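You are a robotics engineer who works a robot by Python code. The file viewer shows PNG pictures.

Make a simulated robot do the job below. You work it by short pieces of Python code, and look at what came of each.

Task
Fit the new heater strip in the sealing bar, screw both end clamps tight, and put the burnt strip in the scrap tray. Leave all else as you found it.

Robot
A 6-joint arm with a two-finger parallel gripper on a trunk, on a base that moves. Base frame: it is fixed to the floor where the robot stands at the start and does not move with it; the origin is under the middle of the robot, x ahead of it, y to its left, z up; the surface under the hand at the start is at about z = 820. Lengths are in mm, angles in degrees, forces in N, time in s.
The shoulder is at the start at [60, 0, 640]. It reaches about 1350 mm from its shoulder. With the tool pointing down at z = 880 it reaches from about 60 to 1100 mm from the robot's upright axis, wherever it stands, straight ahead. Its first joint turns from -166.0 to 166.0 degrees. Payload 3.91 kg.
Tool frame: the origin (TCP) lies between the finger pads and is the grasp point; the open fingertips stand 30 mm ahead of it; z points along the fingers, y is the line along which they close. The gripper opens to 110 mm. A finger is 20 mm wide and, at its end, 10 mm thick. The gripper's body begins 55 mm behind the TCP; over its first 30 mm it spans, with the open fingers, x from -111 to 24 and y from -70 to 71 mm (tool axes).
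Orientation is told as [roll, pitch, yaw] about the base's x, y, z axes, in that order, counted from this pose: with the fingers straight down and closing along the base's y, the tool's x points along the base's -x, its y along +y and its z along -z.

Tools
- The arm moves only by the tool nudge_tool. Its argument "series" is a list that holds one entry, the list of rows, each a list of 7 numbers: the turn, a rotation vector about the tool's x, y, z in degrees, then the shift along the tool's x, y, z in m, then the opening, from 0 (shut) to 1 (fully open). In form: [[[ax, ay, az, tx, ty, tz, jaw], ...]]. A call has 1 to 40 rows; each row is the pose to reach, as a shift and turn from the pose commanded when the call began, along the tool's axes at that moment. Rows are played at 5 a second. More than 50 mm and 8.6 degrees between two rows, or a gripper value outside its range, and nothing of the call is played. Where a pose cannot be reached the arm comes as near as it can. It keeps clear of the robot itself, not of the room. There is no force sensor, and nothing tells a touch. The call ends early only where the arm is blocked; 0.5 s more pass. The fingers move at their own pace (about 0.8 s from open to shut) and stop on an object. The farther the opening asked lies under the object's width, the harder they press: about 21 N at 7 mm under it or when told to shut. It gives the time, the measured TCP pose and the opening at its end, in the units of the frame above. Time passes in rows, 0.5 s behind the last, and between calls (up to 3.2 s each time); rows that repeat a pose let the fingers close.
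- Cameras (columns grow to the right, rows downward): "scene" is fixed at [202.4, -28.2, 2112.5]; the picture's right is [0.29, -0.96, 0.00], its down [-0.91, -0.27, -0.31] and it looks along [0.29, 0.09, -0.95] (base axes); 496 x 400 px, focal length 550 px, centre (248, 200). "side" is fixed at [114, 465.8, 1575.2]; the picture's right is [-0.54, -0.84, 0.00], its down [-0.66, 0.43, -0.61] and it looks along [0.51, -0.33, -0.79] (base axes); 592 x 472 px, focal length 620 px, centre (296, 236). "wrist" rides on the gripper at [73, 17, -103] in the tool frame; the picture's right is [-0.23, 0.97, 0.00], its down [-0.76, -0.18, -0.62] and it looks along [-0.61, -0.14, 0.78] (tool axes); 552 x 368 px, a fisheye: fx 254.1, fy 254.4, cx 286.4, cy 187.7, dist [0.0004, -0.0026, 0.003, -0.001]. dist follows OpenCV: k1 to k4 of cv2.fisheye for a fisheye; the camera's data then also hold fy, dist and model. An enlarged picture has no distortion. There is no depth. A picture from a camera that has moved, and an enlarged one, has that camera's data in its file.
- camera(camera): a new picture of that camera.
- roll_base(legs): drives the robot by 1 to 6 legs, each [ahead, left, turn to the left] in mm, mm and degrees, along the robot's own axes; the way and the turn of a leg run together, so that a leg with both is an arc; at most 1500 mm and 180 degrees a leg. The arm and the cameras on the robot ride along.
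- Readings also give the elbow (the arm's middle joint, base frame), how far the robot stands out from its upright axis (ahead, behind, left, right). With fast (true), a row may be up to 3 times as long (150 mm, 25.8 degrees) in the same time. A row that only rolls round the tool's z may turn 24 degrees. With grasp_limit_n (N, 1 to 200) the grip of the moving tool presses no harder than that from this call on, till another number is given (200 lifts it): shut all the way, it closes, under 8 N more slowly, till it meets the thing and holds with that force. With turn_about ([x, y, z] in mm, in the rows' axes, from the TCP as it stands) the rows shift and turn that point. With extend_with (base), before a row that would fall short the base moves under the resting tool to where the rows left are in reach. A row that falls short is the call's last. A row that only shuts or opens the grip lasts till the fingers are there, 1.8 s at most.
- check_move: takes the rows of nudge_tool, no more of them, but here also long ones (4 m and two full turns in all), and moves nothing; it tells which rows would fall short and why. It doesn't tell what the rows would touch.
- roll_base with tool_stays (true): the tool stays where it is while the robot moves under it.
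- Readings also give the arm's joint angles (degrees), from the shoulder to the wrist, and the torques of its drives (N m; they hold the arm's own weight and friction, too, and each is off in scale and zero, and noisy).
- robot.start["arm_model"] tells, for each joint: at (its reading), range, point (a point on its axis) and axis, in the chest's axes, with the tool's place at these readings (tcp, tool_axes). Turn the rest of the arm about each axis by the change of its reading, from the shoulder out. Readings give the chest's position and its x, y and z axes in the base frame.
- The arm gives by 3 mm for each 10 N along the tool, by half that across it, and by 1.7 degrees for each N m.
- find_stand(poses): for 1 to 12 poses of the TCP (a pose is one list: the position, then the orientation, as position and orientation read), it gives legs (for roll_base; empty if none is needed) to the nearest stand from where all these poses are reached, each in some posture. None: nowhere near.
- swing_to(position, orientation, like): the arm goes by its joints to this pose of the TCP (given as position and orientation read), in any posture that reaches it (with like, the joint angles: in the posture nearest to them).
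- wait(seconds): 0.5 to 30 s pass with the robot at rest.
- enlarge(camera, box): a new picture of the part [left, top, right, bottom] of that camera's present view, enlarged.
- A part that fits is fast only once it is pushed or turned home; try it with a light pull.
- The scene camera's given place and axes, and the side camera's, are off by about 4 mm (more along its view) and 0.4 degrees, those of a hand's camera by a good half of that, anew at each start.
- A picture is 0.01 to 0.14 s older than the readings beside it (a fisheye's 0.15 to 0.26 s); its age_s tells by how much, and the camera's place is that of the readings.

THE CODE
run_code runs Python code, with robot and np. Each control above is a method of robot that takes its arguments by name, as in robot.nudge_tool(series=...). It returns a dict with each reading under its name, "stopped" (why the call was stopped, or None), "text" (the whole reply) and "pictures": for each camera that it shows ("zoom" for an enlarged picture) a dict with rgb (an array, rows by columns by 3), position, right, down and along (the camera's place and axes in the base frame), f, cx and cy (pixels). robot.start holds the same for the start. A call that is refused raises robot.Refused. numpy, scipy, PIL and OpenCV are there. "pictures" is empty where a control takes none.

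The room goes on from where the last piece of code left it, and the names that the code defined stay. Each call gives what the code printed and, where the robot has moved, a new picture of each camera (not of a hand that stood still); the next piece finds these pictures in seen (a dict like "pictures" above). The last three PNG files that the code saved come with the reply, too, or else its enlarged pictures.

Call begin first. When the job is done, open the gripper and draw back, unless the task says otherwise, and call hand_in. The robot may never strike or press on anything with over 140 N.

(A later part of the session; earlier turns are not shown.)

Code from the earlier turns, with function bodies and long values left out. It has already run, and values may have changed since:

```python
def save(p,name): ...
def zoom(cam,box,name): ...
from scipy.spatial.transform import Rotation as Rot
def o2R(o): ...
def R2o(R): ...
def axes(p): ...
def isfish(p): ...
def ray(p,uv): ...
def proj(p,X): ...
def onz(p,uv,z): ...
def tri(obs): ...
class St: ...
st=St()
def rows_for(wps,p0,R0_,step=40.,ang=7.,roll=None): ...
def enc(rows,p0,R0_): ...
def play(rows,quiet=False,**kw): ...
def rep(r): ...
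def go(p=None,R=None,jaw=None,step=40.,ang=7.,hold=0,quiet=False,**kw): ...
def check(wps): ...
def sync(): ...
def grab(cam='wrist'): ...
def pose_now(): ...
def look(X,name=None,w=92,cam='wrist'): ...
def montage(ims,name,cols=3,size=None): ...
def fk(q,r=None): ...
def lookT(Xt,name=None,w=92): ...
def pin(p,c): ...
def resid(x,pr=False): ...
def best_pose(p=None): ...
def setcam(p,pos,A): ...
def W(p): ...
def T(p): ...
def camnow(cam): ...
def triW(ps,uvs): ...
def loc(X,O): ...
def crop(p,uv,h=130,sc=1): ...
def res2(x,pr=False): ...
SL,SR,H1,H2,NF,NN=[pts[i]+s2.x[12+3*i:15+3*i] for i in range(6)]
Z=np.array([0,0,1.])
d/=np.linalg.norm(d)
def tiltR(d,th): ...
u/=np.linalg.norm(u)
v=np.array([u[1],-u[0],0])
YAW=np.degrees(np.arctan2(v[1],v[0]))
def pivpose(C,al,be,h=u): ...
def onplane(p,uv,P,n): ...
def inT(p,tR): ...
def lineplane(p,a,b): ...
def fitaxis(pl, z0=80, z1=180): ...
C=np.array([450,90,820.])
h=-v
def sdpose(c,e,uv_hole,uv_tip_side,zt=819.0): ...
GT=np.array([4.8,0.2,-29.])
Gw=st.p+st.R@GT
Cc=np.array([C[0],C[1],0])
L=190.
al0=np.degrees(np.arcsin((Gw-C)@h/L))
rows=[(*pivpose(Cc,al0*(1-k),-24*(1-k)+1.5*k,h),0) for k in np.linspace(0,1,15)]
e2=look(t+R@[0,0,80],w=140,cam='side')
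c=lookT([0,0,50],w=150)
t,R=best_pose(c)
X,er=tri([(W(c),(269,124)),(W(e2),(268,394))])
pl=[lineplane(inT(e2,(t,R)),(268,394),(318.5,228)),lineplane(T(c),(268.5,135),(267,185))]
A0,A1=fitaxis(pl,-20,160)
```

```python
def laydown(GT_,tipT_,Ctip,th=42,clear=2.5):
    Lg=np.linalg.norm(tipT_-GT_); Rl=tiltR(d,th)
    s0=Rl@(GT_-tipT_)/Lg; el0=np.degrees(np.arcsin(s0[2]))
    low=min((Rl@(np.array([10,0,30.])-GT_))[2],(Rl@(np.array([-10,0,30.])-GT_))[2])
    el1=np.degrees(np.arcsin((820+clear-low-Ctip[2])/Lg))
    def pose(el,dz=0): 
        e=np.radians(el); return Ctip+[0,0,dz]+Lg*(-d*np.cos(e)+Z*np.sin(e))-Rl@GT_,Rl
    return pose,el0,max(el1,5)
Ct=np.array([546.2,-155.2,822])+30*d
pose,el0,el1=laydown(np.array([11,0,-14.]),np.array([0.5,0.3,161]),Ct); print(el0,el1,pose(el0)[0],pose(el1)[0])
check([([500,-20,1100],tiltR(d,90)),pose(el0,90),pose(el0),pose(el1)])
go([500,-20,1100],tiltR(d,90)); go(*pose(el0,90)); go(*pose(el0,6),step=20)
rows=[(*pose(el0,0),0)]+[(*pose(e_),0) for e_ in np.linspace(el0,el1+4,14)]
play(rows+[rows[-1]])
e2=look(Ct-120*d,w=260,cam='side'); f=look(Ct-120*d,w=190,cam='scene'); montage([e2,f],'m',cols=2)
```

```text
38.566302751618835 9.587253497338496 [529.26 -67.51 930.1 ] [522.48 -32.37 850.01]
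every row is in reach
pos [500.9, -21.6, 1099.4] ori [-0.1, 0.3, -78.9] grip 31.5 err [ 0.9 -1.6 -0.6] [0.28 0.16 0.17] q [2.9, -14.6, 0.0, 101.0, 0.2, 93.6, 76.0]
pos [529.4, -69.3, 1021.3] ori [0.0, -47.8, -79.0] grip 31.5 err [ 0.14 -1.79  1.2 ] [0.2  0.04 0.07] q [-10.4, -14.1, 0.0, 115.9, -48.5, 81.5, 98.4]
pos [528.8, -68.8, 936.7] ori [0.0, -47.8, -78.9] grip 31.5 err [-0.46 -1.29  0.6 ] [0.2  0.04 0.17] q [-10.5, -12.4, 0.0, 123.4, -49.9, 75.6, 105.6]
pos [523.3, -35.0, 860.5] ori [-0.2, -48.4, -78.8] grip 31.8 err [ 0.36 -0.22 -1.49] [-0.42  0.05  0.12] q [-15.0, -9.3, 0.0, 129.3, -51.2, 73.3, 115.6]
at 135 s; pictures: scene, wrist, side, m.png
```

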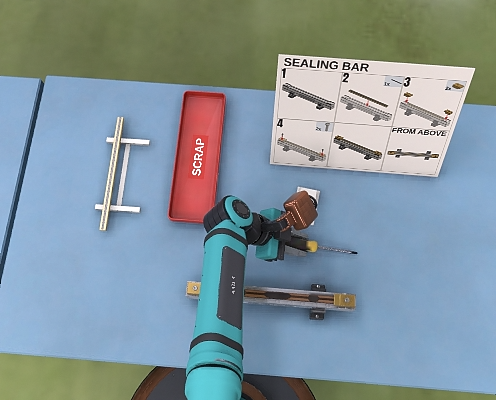

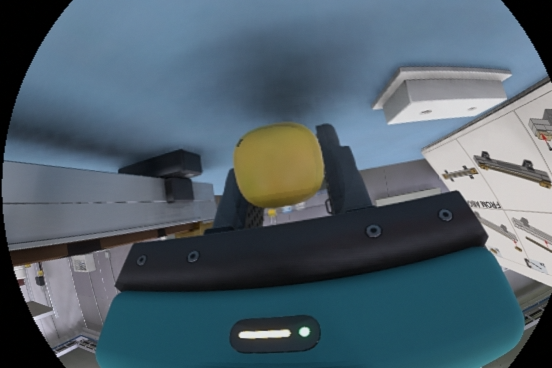

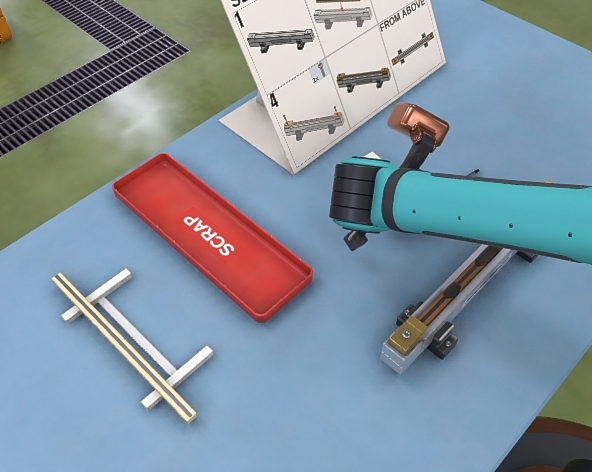

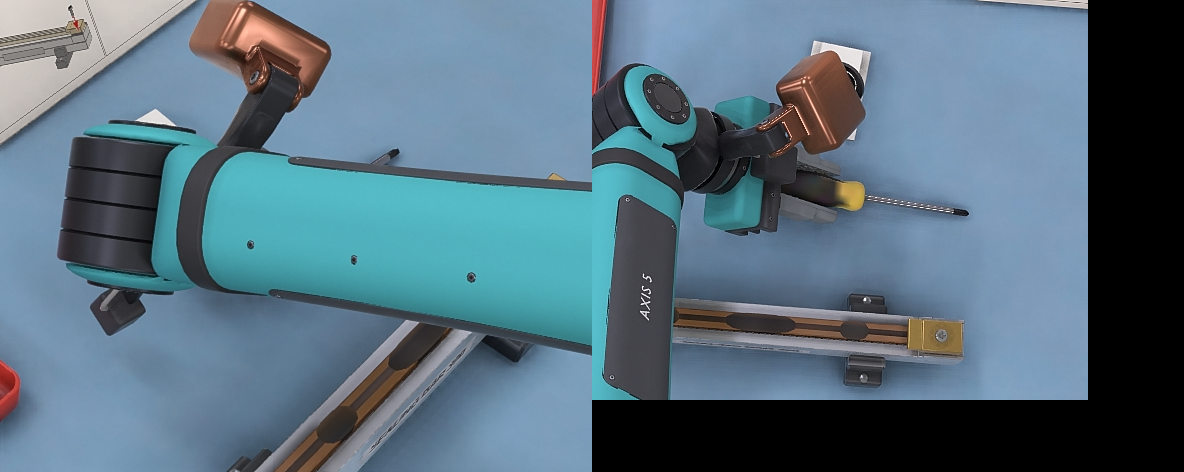

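```python
go(*pose(el1),step=4,hold=1)
w0=grab()
go(hold=8,grasp_limit_n=1)
w1=grab()
go(jaw=0.31,hold=4); w2=grab()
go(jaw=0.5,hold=3,grasp_limit_n=200); w3=grab()
go(st.p-st.R[:,2]*30+[0,0,45],tiltR(d,58),step=20,hold=1)
a=look(Ct-150*d+[0,0,13],w=150); f=look(Ct-100*d,w=110,cam='scene'); 
montage([w0,w1,w2,w3],'m',cols=4,size=400); montage([a,f],'n',cols=2)
```

```text
pos [521.1, -32.7, 850.3] ori [-0.2, -48.3, -78.9] grip 31.7 err [-1.38 -0.33  0.29] [-0.32  0.07  0.02] q [-15.3, -8.9, 0.0, 130.2, -51.3, 72.7, 116.7]
pos [520.0, -32.2, 851.0] ori [-0.3, -47.8, -78.7] grip 32.1 err [-2.48  0.17  0.99] [0.16 0.24 0.15] q [-15.1, -9.0, 0.0, 130.2, -50.9, 72.4, 116.4]
pos [522.3, -32.2, 850.0] ori [-0.4, -47.8, -78.5] grip 34.0 err [-0.18  0.17 -0.01] [0.14 0.3  0.27] q [-15.1, -8.9, 0.0, 130.1, -50.9, 72.4, 116.3]
pos [522.1, -32.3, 849.9] ori [0.2, -47.9, -79.0] grip 54.9 err [-0.38  0.07 -0.11] [ 0.12 -0.11  0.22] q [-15.1, -9.0, 0.0, 130.2, -50.9, 72.2, 116.6]
pos [518.9, -12.4, 913.9] ori [-0.1, -32.1, -78.8] grip 54.9 err [ 0.65 -1.92 -1.18] [-0.11  0.06  0.22] q [-12.2, -12.7, 0.0, 122.2, -33.5, 74.2, 101.6]
at 142 s; pictures: scene, wrist, side, m.png, n.png
```

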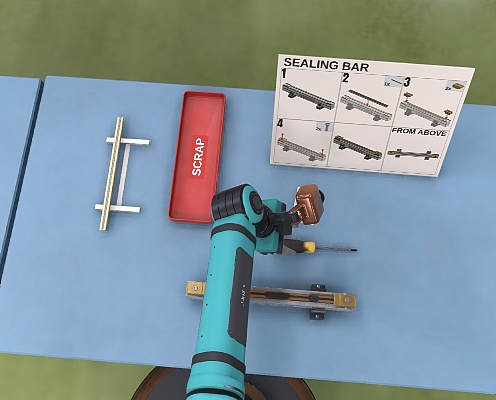

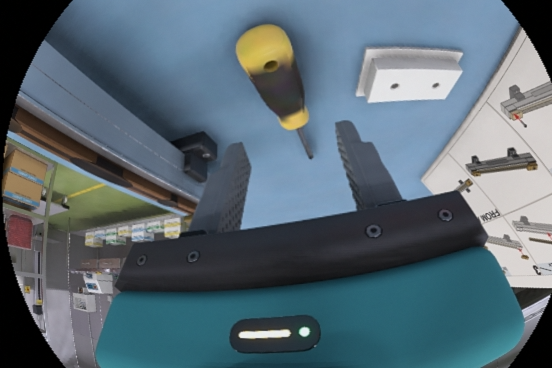

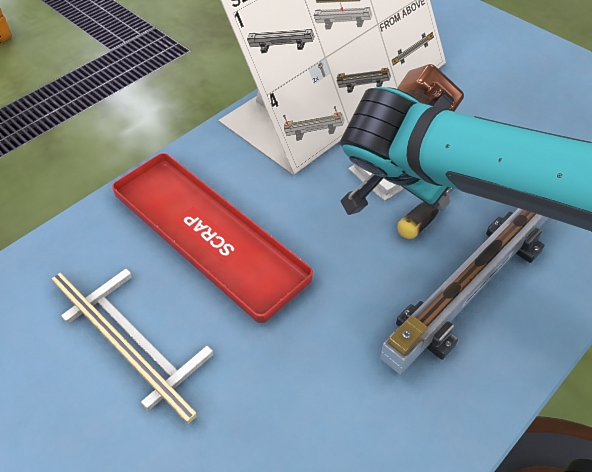

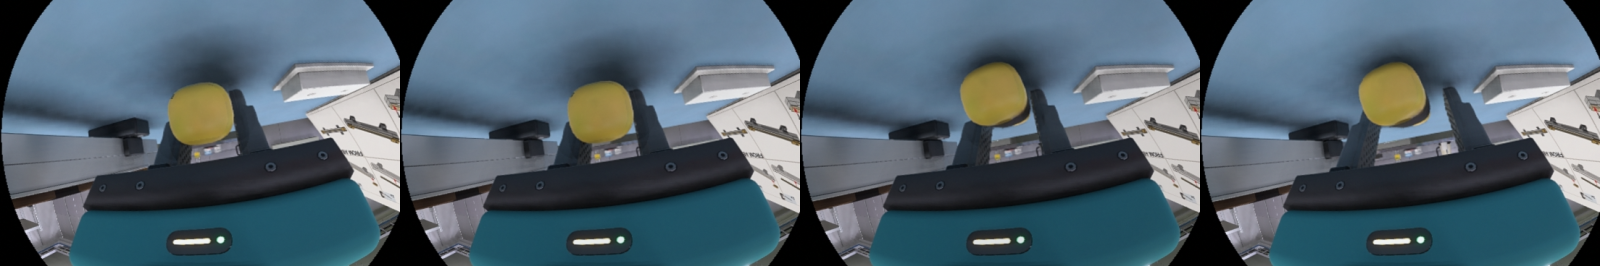

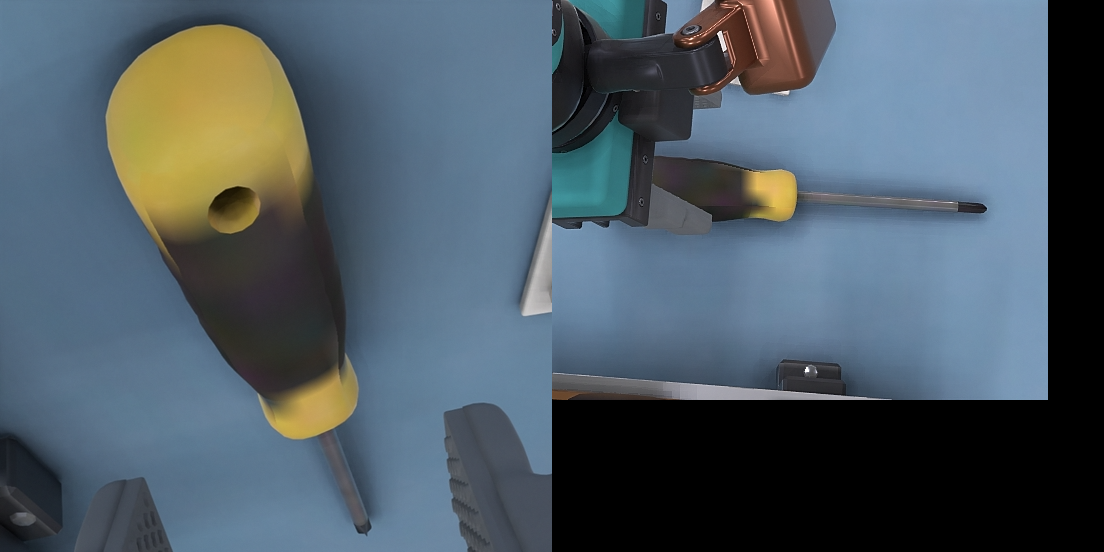

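```python
hh=onz(W(a),(234,210),852.2); tp_=onz(W(f),(435,208),826.3); jn=onz(W(f),(246,197),831); print(hh,tp_,jn,np.linalg.norm((hh-tp_)[:2]))
print(tri([(W(a),(365,531)),(W(f),(435,208))]))
d1=tp_-hh; d1[2]=0; d1/=np.linalg.norm(d1); print(d1,d)
G0=hh+18.5*d1; G0[2]=835.6; Rg=tiltR(d1,55)
pg=G0-Rg[:,2]*20; print(pg,(pg+Rg@[10,0,30])[2])
go(pg-Rg[:,2]*35,Rg,step=25); go(pg+[0,0,0.5],Rg,step=12,hold=1)
a=look(G0,w=200); t,R=best_pose(a); print('G in tool',R.T@(G0-t), R.T@(onz(W(a),proj(W(a),hh),852.2)-t), proj(W(a),hh))
go(jaw=0.0,hold=5)
b=look(G0,w=200); montage([a,b],'m',cols=2)
```

```text
[514.61   3.6  852.2 ] [ 557.08 -181.48  826.3 ] [532.44 -83.69 831.  ] 189.89367165741592
(array([ 557.9 , -181.65,  824.9 ]), array([0.43, 0.43]))
[ 0.22 -0.97  0.  ] [ 0.19 -0.98  0.  ]
[516.18  -3.25 851.98] 821.6727151935996
pos [512.5, 16.6, 878.7] ori [-0.1, -35.0, -77.0] grip 54.9 err [ 0.81  0.28 -1.95] [-0.02  0.08  0.02] q [-17.1, -11.7, 0.0, 125.8, -36.8, 72.7, 107.6]
pos [515.8, -3.7, 851.5] ori [-0.1, -34.9, -77.0] grip 54.9 err [-0.38 -0.45 -0.98] [0.08 0.1  0.02] q [-14.6, -10.7, 0.0, 128.0, -37.8, 68.9, 107.7]
G in tool [-0.17 -0.02 19.87] [ 5.47 -0.05 -4.34] [264.43 328.89]
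pos [515.5, -3.6, 851.1] ori [-0.2, -34.9, -76.9] grip 33.0 err [-0.68 -0.35 -1.38] [0.06 0.18 0.06] q [-14.6, -10.7, 0.0, 128.0, -37.8, 68.9, 107.6]
at 146 s; pictures: scene, wrist, side, m.png
```

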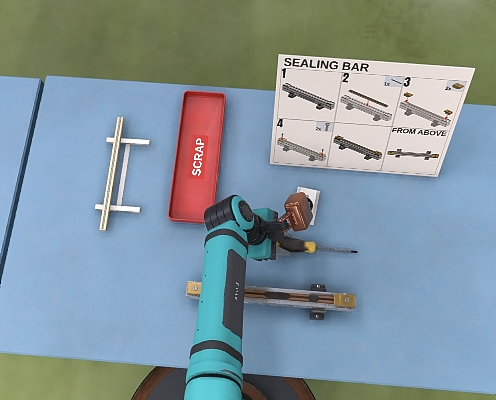

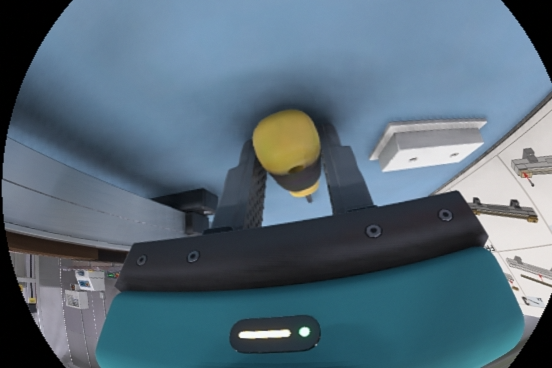

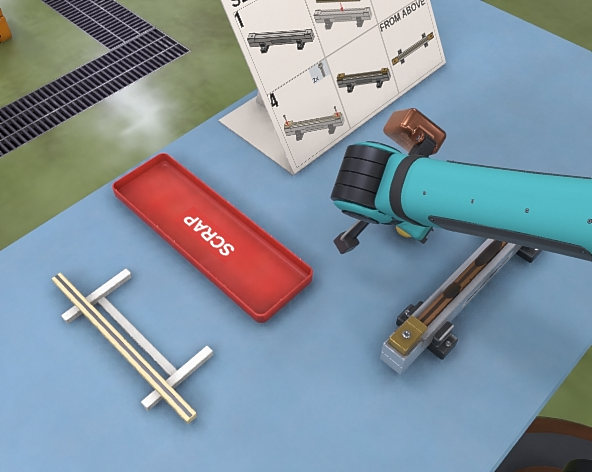

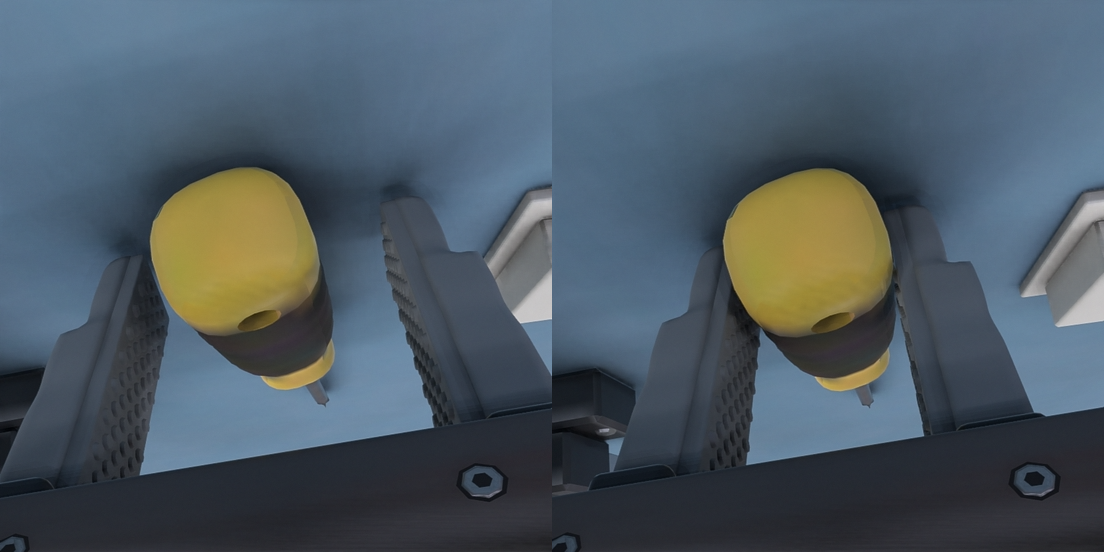

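```python
GT=np.array([0,0,20.]); L=170.
def swivel_in(phi0=52,al_end=4):
    C=SL+23*u; C[2]=865
    go(st.p+[0,0,25],step=12,quiet=True); go(st.p+[0,0,130],step=30,quiet=True)
    go([470,60,1100],tiltR(-u,90),quiet=True); go([345,215,1125],tiltR(-u,90),quiet=True)
    p1,R1=pivpose(C+14*u,15,phi0-15)
    go(p1+[0,0,80],R1,quiet=True); go(p1,R1,step=20,hold=1)
    return C
C=swivel_in()
c=lookT([-130,0,125],w=92); e=look(C,w=120,cam='side'); montage([c,e],'m',cols=2); print(proj(W(e),C+14*u))
```

```text
pos [331.9, 216.4, 1045.7] ori [-0.2, 37.0, -77.6] grip 32.8 err [-3.45 -1.56  0.52] [-0.03  0.16  0.14] q [-17.8, -27.8, 0.0, 120.2, 37.1, 85.0, 92.8]
[258.9  270.96]
at 155 s; pictures: scene, wrist, side, m.png
```

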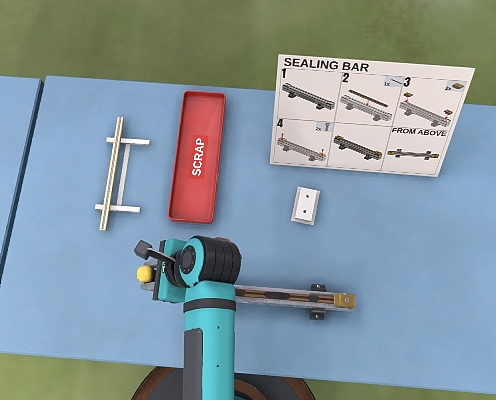

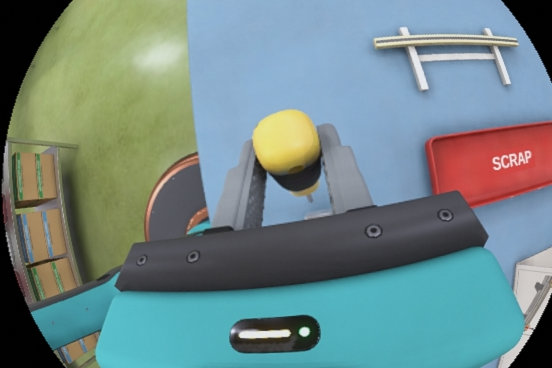

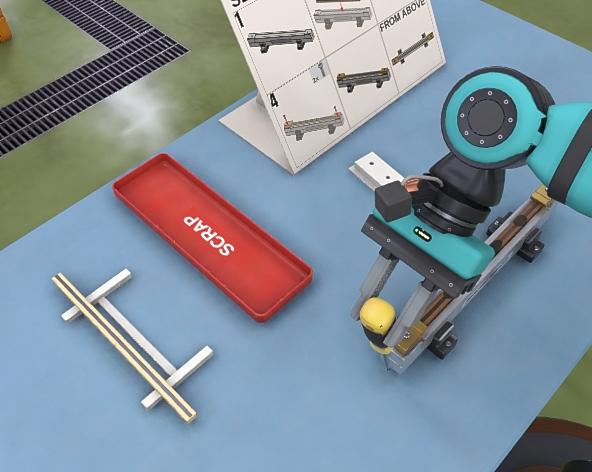

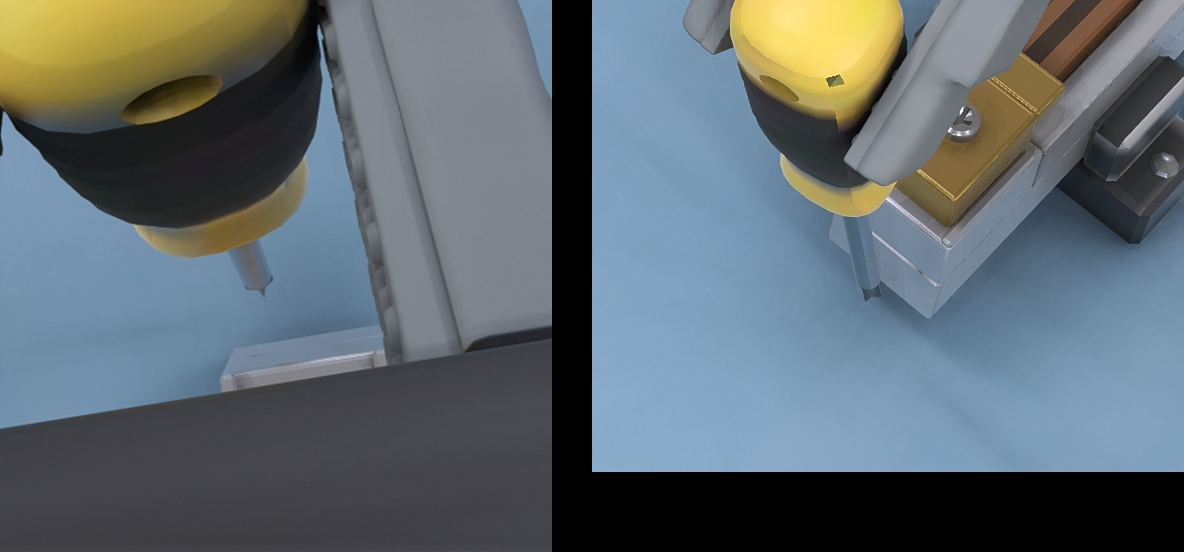

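```python
t,R=best_pose(c)
X,er=tri([(W(c),(261,291)),(W(e),(281,297))]); print('tip',loc(X,SL),R.T@(X-t),er)
C=C+5*v
rows=rows_for([(*pivpose(C+14*u,15,37),0),(*pivpose(C,15,37),0)],st.p,st.R,step=4)
rows+=[(*pivpose(C,15,be),0) for be in np.linspace(35,0,18)]
rows+=[(*pivpose(C+u,al,0),0) for al in np.arange(14,1.9,-1)]
play(rows+[rows[-1]])
go(st.p+15*u,step=8); go(st.p+[0,0,50]); go([450,120,1090],[0,0,YAW],hold=2)
t,R=pose_now()
e2=look(t+R@[0,0,90],w=160,cam='side'); c=lookT([0,0,50],w=150)
montage([e2,c],'m',cols=2)
```

```text
tip [ 35.96  -7.35 859.25] [-138.2    -3.05  129.12] [0.09 0.09]
pos [348.3, 180.2, 1054.3] ori [-0.5, 0.6, -77.8] grip 31.2 err [-0.3  -0.71 -0.6 ] [ 0.48  0.62 -0.18] q [-31.8, -24.7, 0.0, 112.9, 0.7, 91.9, 109.5]
pos [344.0, 195.0, 1055.5] ori [-0.3, 0.0, -77.7] grip 31.1 err [-1.39 -0.56  0.6 ] [-0.06  0.29 -0.08] q [-34.5, -24.2, 0.0, 112.5, 0.1, 91.9, 112.2]
pos [345.8, 195.3, 1104.1] ori [-0.3, 0.0, -77.7] grip 31.1 err [ 0.41 -0.26 -0.8 ] [-0.06  0.29 -0.08] q [-34.4, -23.3, 0.0, 106.9, 0.1, 96.7, 112.2]
pos [450.2, 118.3, 1089.6] ori [0.2, 0.3, 12.3] grip 31.1 err [ 0.2 -1.7 -0.4] [ 0.13  0.34 -0.08] q [-16.9, -17.8, 0.0, 104.6, 0.2, 93.4, 4.5]
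at 169 s; pictures: scene, wrist, side, m.png
```

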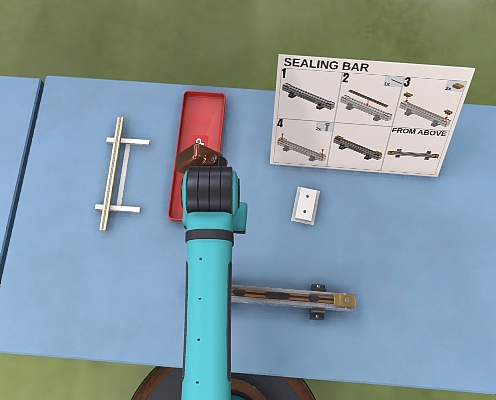

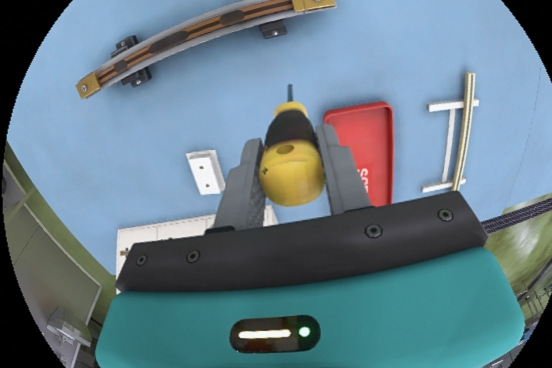

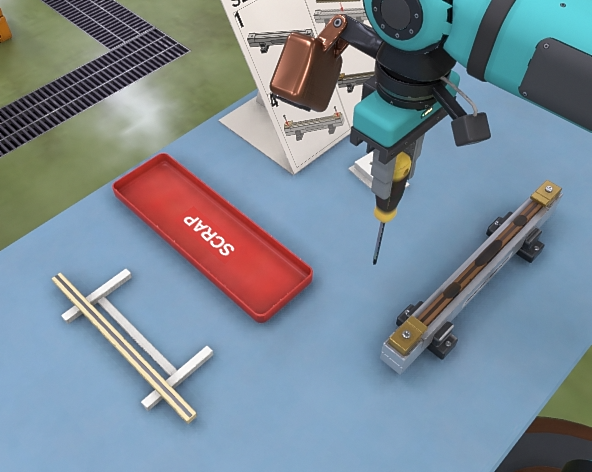

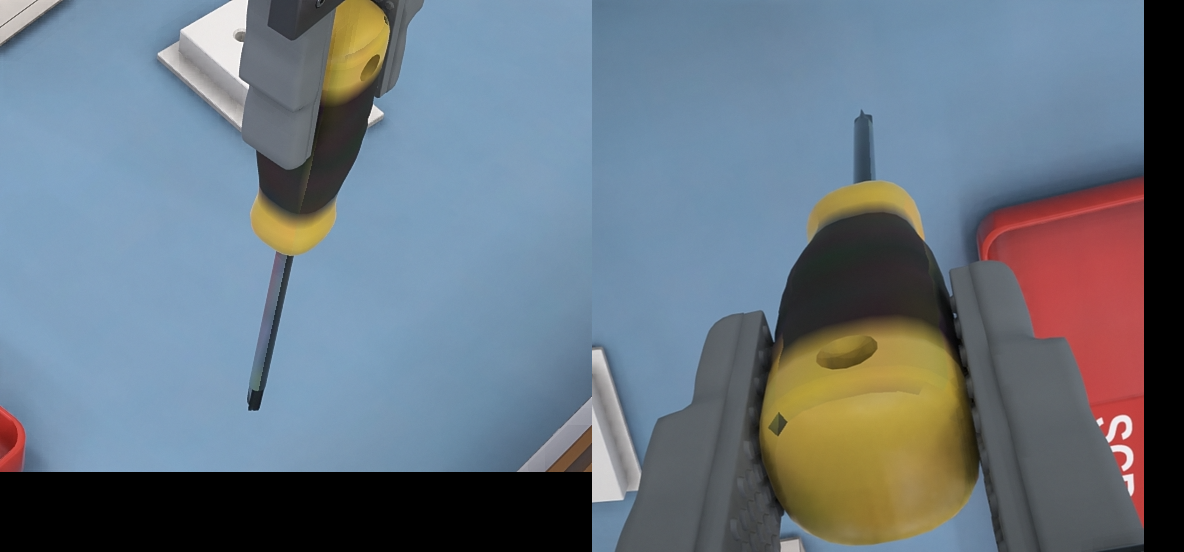

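```python
t,R=best_pose(c)
X,er=tri([(W(c),(255,352)),(W(e2),(370,68))]); print('hole',R.T@(X-t),er)
X,er=tri([(W(c),(271,117)),(W(e2),(254,409))]); print('tip',R.T@(X-t),er)
pl=[lineplane(inT(e2,(t,R)),(254,409),(284.5,255)),lineplane(T(c),(271.5,125),(273,180))]
A0,A1=fitaxis(pl,20,190); print(np.degrees((A1-A0)[:2]/170))
ms=[]
for yw in (-90,0,90,150):
    go([450,120,1090],[0,0,YAW+yw],hold=2,quiet=True)
    t,R=pose_now()
    e=look(t+R@[0,0,140],w=98,cam='side'); c=lookT([0,0,150],w=92); ms.append((e,c))
montage([m[0]['rgb'][:,146:446] for m in ms]+[ms[0][1]['rgb'][100:,126:426]],'m',cols=5)
```

```text
hole [14.22 -0.2   1.63] [0.13 0.13]
tip [ -6.55  -0.29 191.83] [0.88 0.88]
20 [-2.17 -0.  ] [-0. -0.]
190 [-5.17  0.4 ] [-0. -0.]
[-1.01  0.13]
at 181 s; pictures: scene, wrist, side, m.png
```

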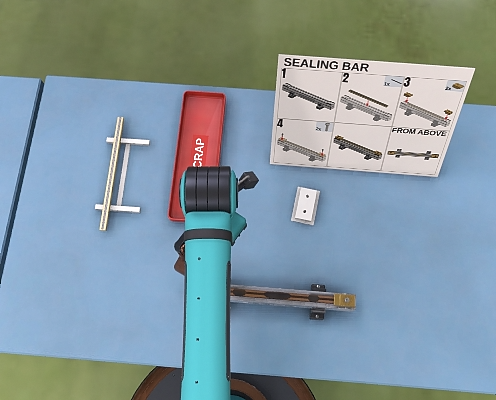

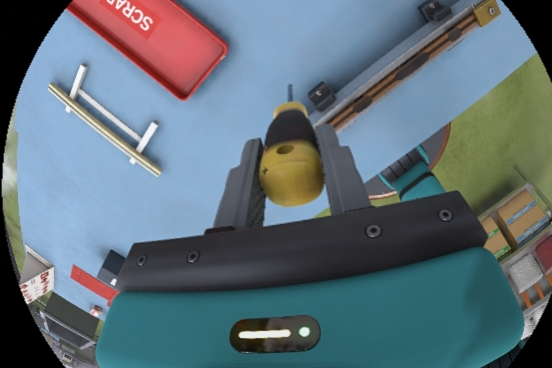

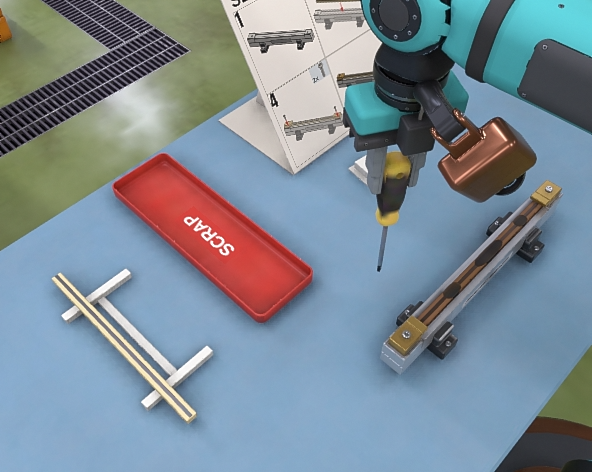

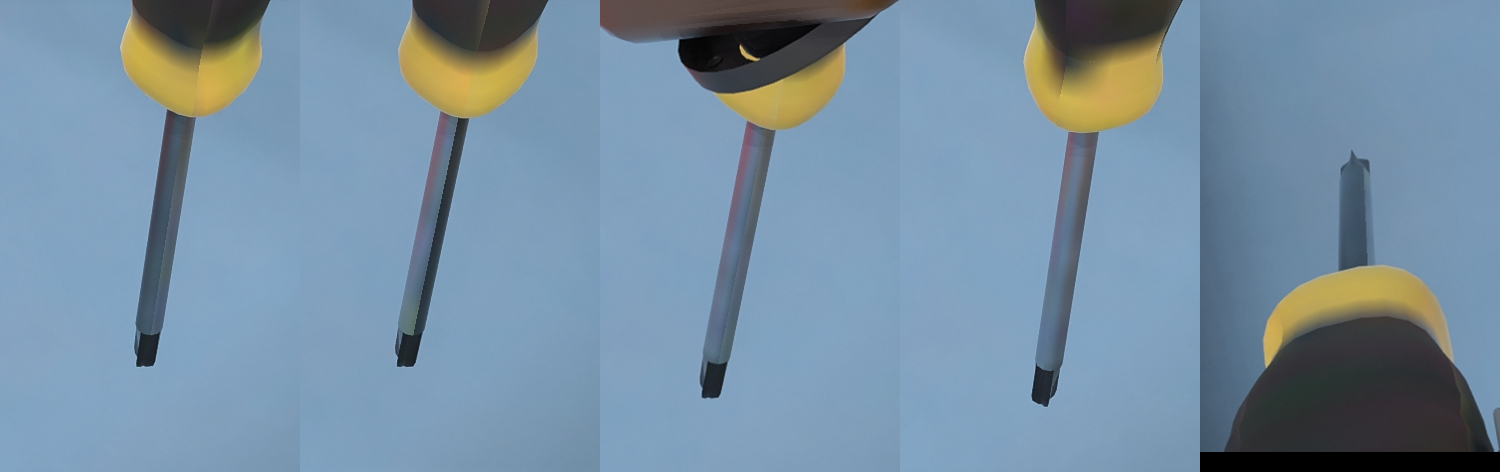

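```python
ps=[inT(e,best_pose(c)) for e,c in ms]
tp=[(291,364),(252,364),(256,395),(288,403)]; cl=[(327,115),(300,117),(307,128),(329,133)]
X,er=tri(list(zip(ps,tp))); print(X,er)
pl=[lineplane(p,a,b) for p,a,b in zip(ps,tp,cl)]+[lineplane(T(ms[0][1]),(281,275),(283,365))]
A0,A1=fitaxis(pl,100,192); print(np.degrees((A1-A0)[:2]/92))
tipT=np.array([A1[0],A1[1],192.5]); axT=(A1-A0)/np.linalg.norm(A1-A0)
def Ralign(axT):
    rv=np.cross(axT,Z); return Rot.from_rotvec(rv/np.linalg.norm(rv)*np.arcsin(np.linalg.norm(rv))).as_matrix()
def dpose(P,yaw):
    R=o2R([0,0,yaw])@Ralign(axT); return np.array(P,float)-R@tipT,R
print(dpose(SL,0)[1]@axT)
go(*dpose(SL+[0,0,40],YAW+30),quiet=True); go(*dpose(SL+[0,0,25],YAW-90),quiet=True)
go(*dpose(SL+[0,0,4],YAW-90),step=10,hold=2)
def pair(S,name='m',extra=[]):
    c=look(S+[0,0,5],w=92); e=look(S+[0,0,5],w=98,cam='side')
    cu=np.round(proj(W(c),S)); eu=np.round(proj(W(e),S))
    montage([crop(c,cu,70,4),crop(e,eu,70,4)]+extra,name,cols=2+len(extra)); st.pr=(c,cu,e,eu)
def cp(k,xy): return st.pr[2*k+1]+np.array(xy)/4-70
pair(SL)
```

```text
[ -6.18   0.1  192.09] [0.6  0.17 0.82 0.61]
100 [-3.82  0.32] [ 0.06  0.29 -0.23  0.06 -0.35]
192 [-6.21  0.25] [-0.68 -0.2  -0.6  -0.31 -0.12]
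[-1.49 -0.04]
[ 0.  0. -1.]
pos [348.5, 150.3, 1094.3] ori [-0.1, 1.7, -77.3] grip 31.1 err [-0.99 -1.4   0.07] [0.18 0.18 0.32] q [-26.5, -25.6, 0.0, 109.4, 1.6, 95.9, 104.0]
at 190 s; pictures: scene, wrist, side, m.png
```

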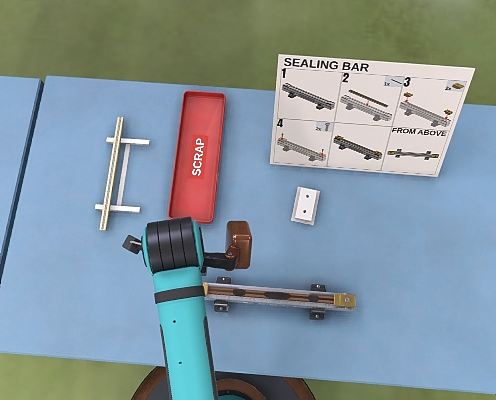

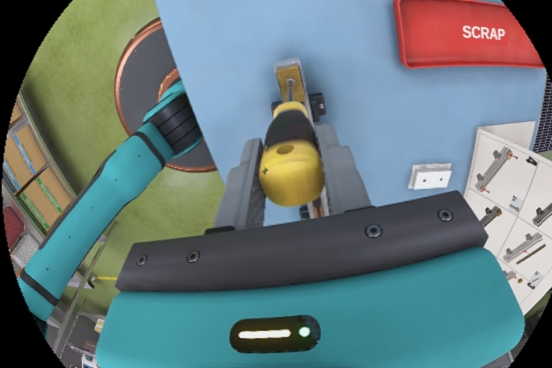

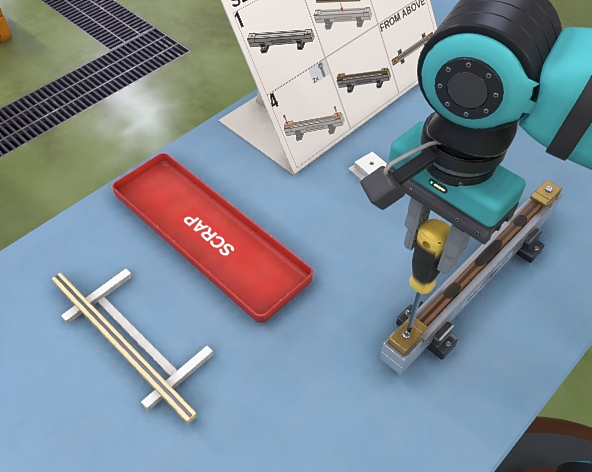

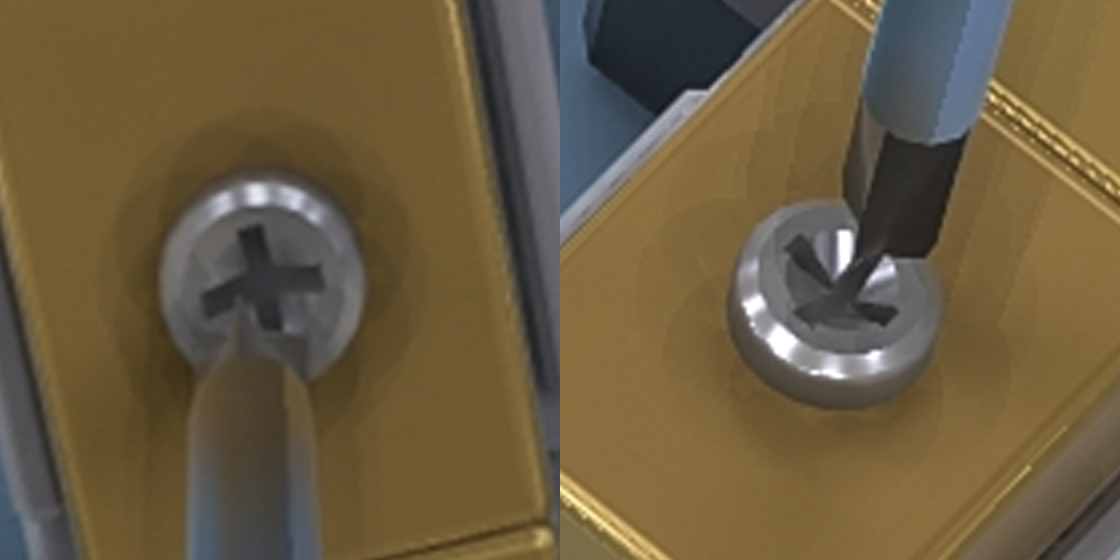

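```python
def offs(S,sw,lw,ss,ls):
    A=[];b=[]
    for k,(s_,l_) in enumerate(((sw,lw),(ss,ls))):
        p=W(st.pr[2*k]); Xs=onz(p,cp(k,s_),S[2]); o,n=lineplane(p,cp(k,l_[0]),cp(k,l_[1])); A.append(n[:2]); b.append(n@(o-Xs))
    print('n',np.array(A),'b',np.array(b))
    return np.linalg.solve(np.array(A),np.array(b))
off=offs(SL,(262,283),[(251,400),(256,550)],(278,287),[(362,135),(378,10)]); print(off)
p=W(st.pr[0]); print(onz(p,cp(0,(251,345)),SL[2]+4)-onz(p,cp(0,(262,283)),SL[2]))
p=W(st.pr[2]); print(onz(p,cp(1,(333,250)),SL[2]+4)-onz(p,cp(1,(278,287)),SL[2]))
```

```text
n [[-1.   -0.04]
 [-0.72 -0.69]] b [0.78 3.23]
[-0.64 -4.  ]
[-0.59 -2.08  4.  ]
[-1.29 -1.85  4.  ]
at 190 s; pictures: none, as the robot has not moved
```

```python
def rel(S,sw,tw,ss,ts):
    # tip relative to the screw, each camera shifted so that the screw is exactly at S
    ob=[]
    for k,(s_,t_) in enumerate(((sw,tw),(ss,ts))):
        p=W(st.pr[2*k]); Xs=onz(p,cp(k,s_),S[2]); q=dict(p); q['position']=p['position']+(S-Xs); ob.append((q,cp(k,t_)))
    X,er=tri(ob); return X-S,er
print(rel(SL,(262,283),(251,345),(278,287),(333,250)))
corr=np.array([0.6,2.4,0])
go(*dpose(SL+corr+[0,0,4],YAW-90),hold=2)
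pair(SL)
```

```text
(array([-0.63, -2.59,  2.26]), array([0.09, 0.09]))
pos [350.0, 152.9, 1093.7] ori [-0.1, 1.7, -77.3] grip 31.1 err [-0.09 -1.2  -0.53] [0.18 0.18 0.32] q [-26.9, -25.4, 0.0, 109.3, 1.6, 95.8, 104.4]
at 191 s; pictures: scene, wrist, side, m.png
```

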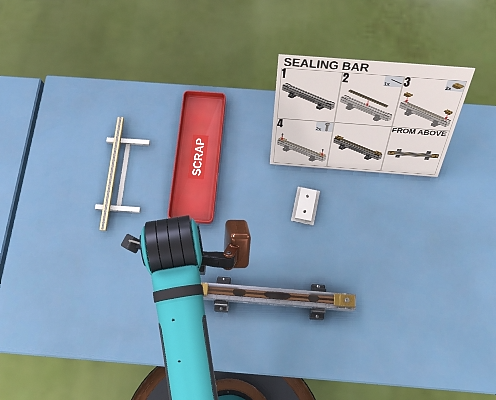

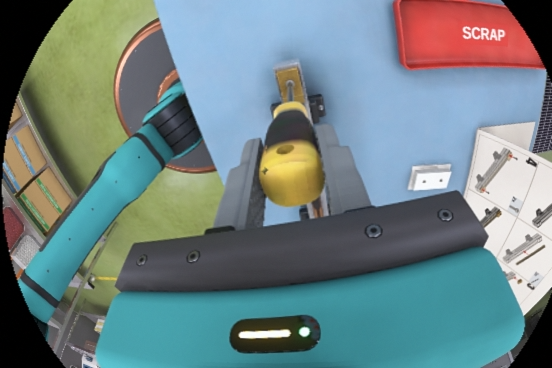

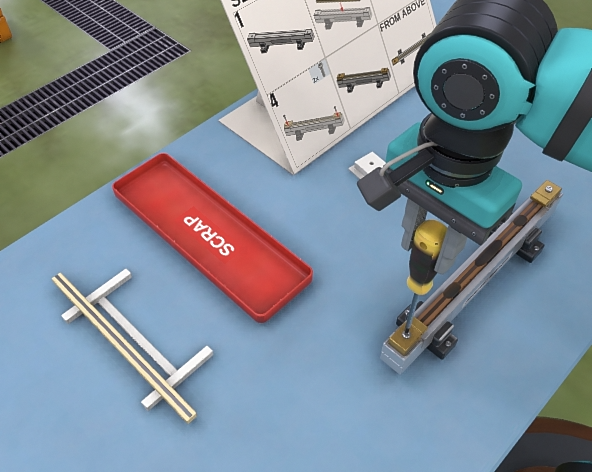

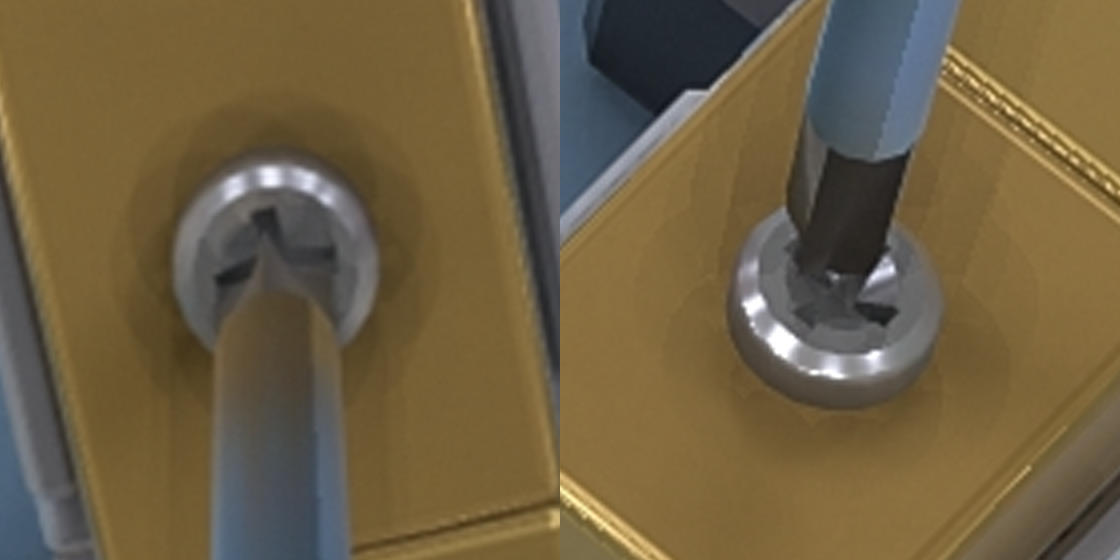

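```python
def sidecrop(S,h=70,sc=3):
    e=look(S+[0,0,5],w=98,cam='side'); return crop(e,np.round(proj(W(e),S)),h,sc)
def wristcrop(S,h=70,sc=3):
    c=look(S+[0,0,5],w=92); return crop(c,np.round(proj(W(c),S)),h,sc)
ims=[]
for dz in (1,-1.5,-4):
    r=go(*dpose(SL+corr+[0,0,dz],YAW-90),step=1.5,hold=2); print(r['joint torques']); ims.append(sidecrop(SL))
ims.append(wristcrop(SL))
montage(ims,'m',cols=4)
```

```text
pos [349.9, 154.6, 1091.8] ori [-0.1, 1.7, -77.3] grip 31.1 err [-0.19  0.5   0.57] [0.18 0.18 0.32] q [-27.0, -25.5, 0.0, 109.6, 1.6, 95.5, 104.5]
[-3.31, -0.73, 1.3, -24.77, 0.33, 0.44, 0.16]
pos [350.9, 153.6, 1090.8] ori [-0.2, 1.5, -77.3] grip 31.1 err [ 0.81 -0.5   2.07] [-0.04  0.24  0.33] q [-27.0, -25.3, 0.0, 109.6, 1.6, 95.6, 104.5]
[-3.01, 1.57, 0.93, -23.09, 0.38, 0.0, 0.2]
pos [350.4, 153.7, 1090.5] ori [0.0, 1.8, -77.3] grip 31.1 err [ 0.31 -0.4   4.27] [0.3  0.11 0.32] q [-26.9, -25.5, 0.0, 109.7, 1.8, 95.3, 104.3]
[-3.2, 2.69, 1.44, -18.21, 0.13, 0.27, 0.22]
at 194 s; pictures: scene, wrist, side, m.png
```

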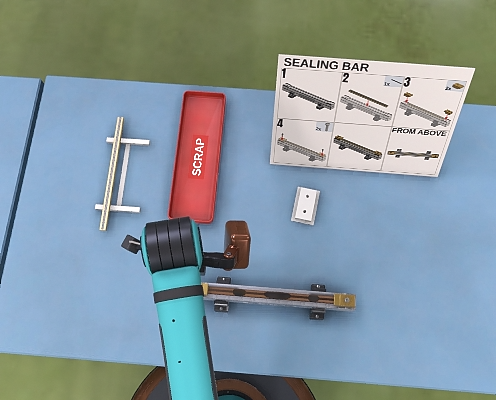

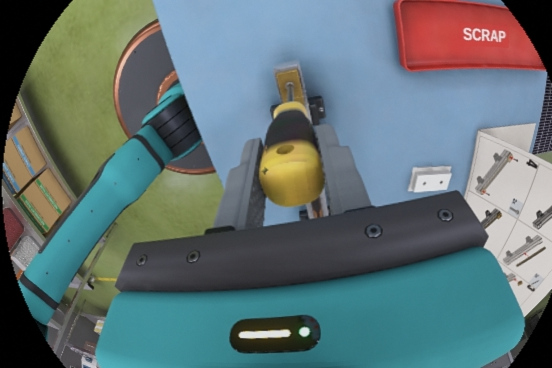

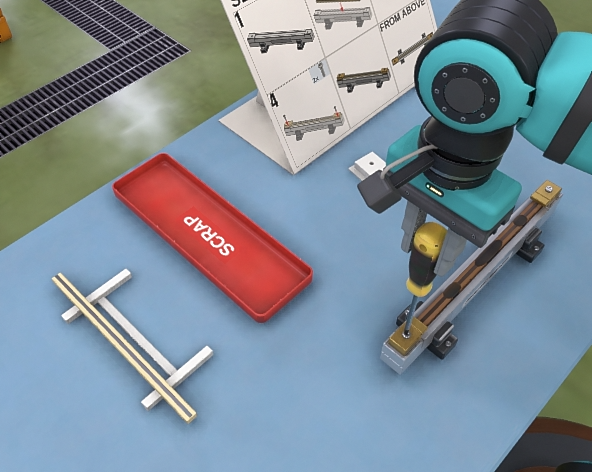

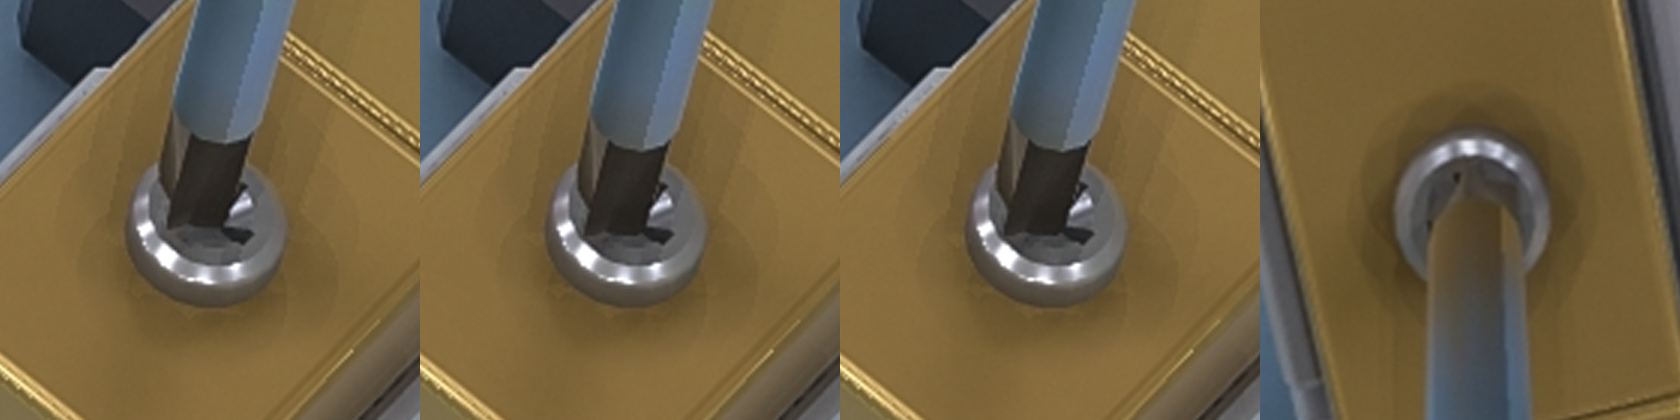

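```python
ims=[]
corr=np.array([0.7,2.0,0])
for a_ in (15,30,45,90):
    rows=rows_for([(*dpose(SL+corr+[0,0,-4],YAW-90+a_),0)],st.p,st.R,ang=5)
    r=play(rows+[rows[-1]]); print(r['joint torques']); ims.append(sidecrop(SL))
montage(ims,'m',cols=4)
```

```text
pos [349.2, 153.2, 1088.2] ori [-0.2, 1.5, -62.7] grip 31.1 err [-0.73 -0.3   1.97] [-0.1   0.22 -0.07] q [-27.0, -25.4, 0.0, 110.0, 1.5, 95.6, 89.9]
[-3.85, 0.77, 0.76, -22.56, 0.33, 0.12, 0.15]
pos [349.9, 152.4, 1087.8] ori [-0.1, 1.6, -47.5] grip 31.1 err [ 0.17 -0.84  1.57] [-0.01  0.18  0.12] q [-26.9, -25.4, 0.0, 110.0, 1.5, 95.9, 74.6]
[-2.48, 0.85, 0.54, -22.77, 0.23, 0.19, 0.14]
pos [349.5, 152.6, 1087.8] ori [-0.2, 1.6, -32.9] grip 31.1 err [-0.1  -0.33  1.57] [-0.14  0.23 -0.27] q [-27.1, -25.3, 0.0, 109.9, 1.3, 96.3, 60.0]
[-2.73, 0.3, 0.35, -22.9, 0.34, 0.35, 0.22]
pos [350.2, 152.1, 1087.9] ori [-0.2, 1.9, 12.4] grip 31.1 err [0.46 0.14 1.67] [-0.32  0.35  0.03] q [-27.6, -24.9, 0.0, 109.6, 0.3, 97.2, 15.2]
[-3.85, 1.65, 0.91, -22.8, 0.92, -0.5, 0.22]
at 200 s; pictures: scene, wrist, side, m.png
```

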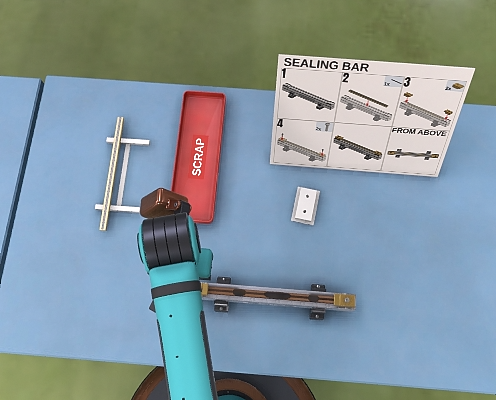

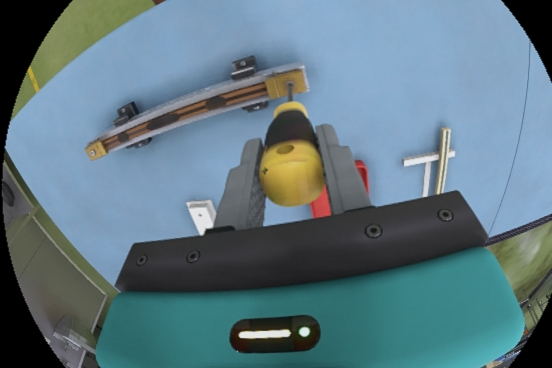

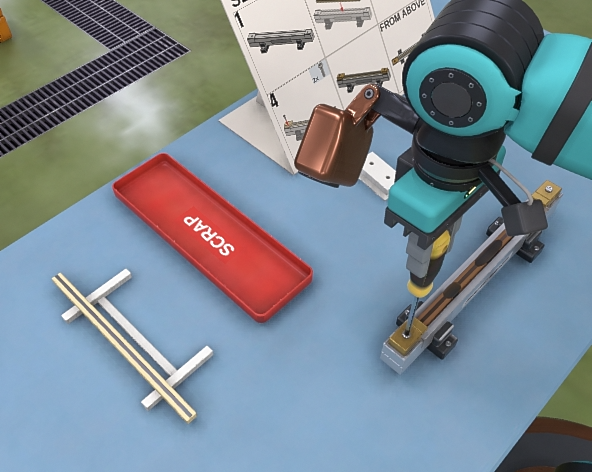

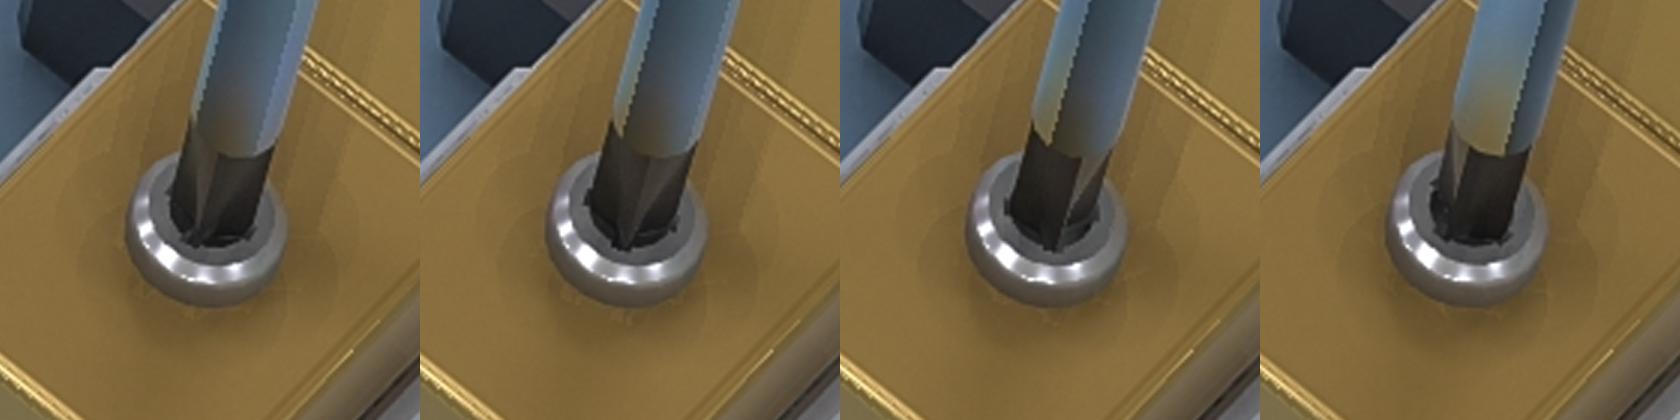

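```python
def turn(P0_,P1_,y0,y1,step=8,hold=1,quiet=False):
    n=int(np.ceil(abs(y1-y0)/step)); rows=[(*dpose(P0_+(P1_-P0_)*k/n,y0+(y1-y0)*k/n),0) for k in range(1,n+1)]
    return play(rows+[rows[-1]]*hold,quiet)
ims=[]
P=SL+np.array([0.2,1.2,-5])
for a0,a1 in ((90,150),(150,210),(210,270)):
    r=turn(P,P,YAW-90+a0,YAW-90+a1); print(r['joint torques']); ims.append(sidecrop(SL))
ims.append(wristcrop(SL))
montage(ims,'m',cols=4)
```

```text
pos [348.9, 148.6, 1088.2] ori [0.3, 1.5, 72.3] grip 31.1 err [-1.44 -1.93  2.97] [ 0.07  0.25 -0.09] q [-28.0, -25.1, 0.0, 109.7, -1.0, 96.7, -44.5]
[-2.75, 2.57, 1.18, -19.85, 0.5, -0.38, 0.28]
pos [349.3, 149.0, 1088.4] ori [0.1, 1.6, 132.5] grip 31.1 err [-2.14 -2.17  3.17] [-0.12 -0.03  0.12] q [-28.4, -25.6, 0.0, 110.0, -1.6, 95.3, -104.1]
[-3.34, 0.74, 0.42, -20.8, 0.47, 0.35, 0.14]
pos [350.1, 152.0, 1088.3] ori [0.3, 1.6, -167.8] grip 31.1 err [-1.34 -0.45  3.07] [-0.23 -0.16 -0.19] q [-28.1, -25.9, 0.0, 110.2, -0.7, 94.3, -164.2]
[-2.84, 3.18, 0.68, -20.12, 0.54, 0.18, 0.22]
at 207 s; pictures: scene, wrist, side, m.png
```

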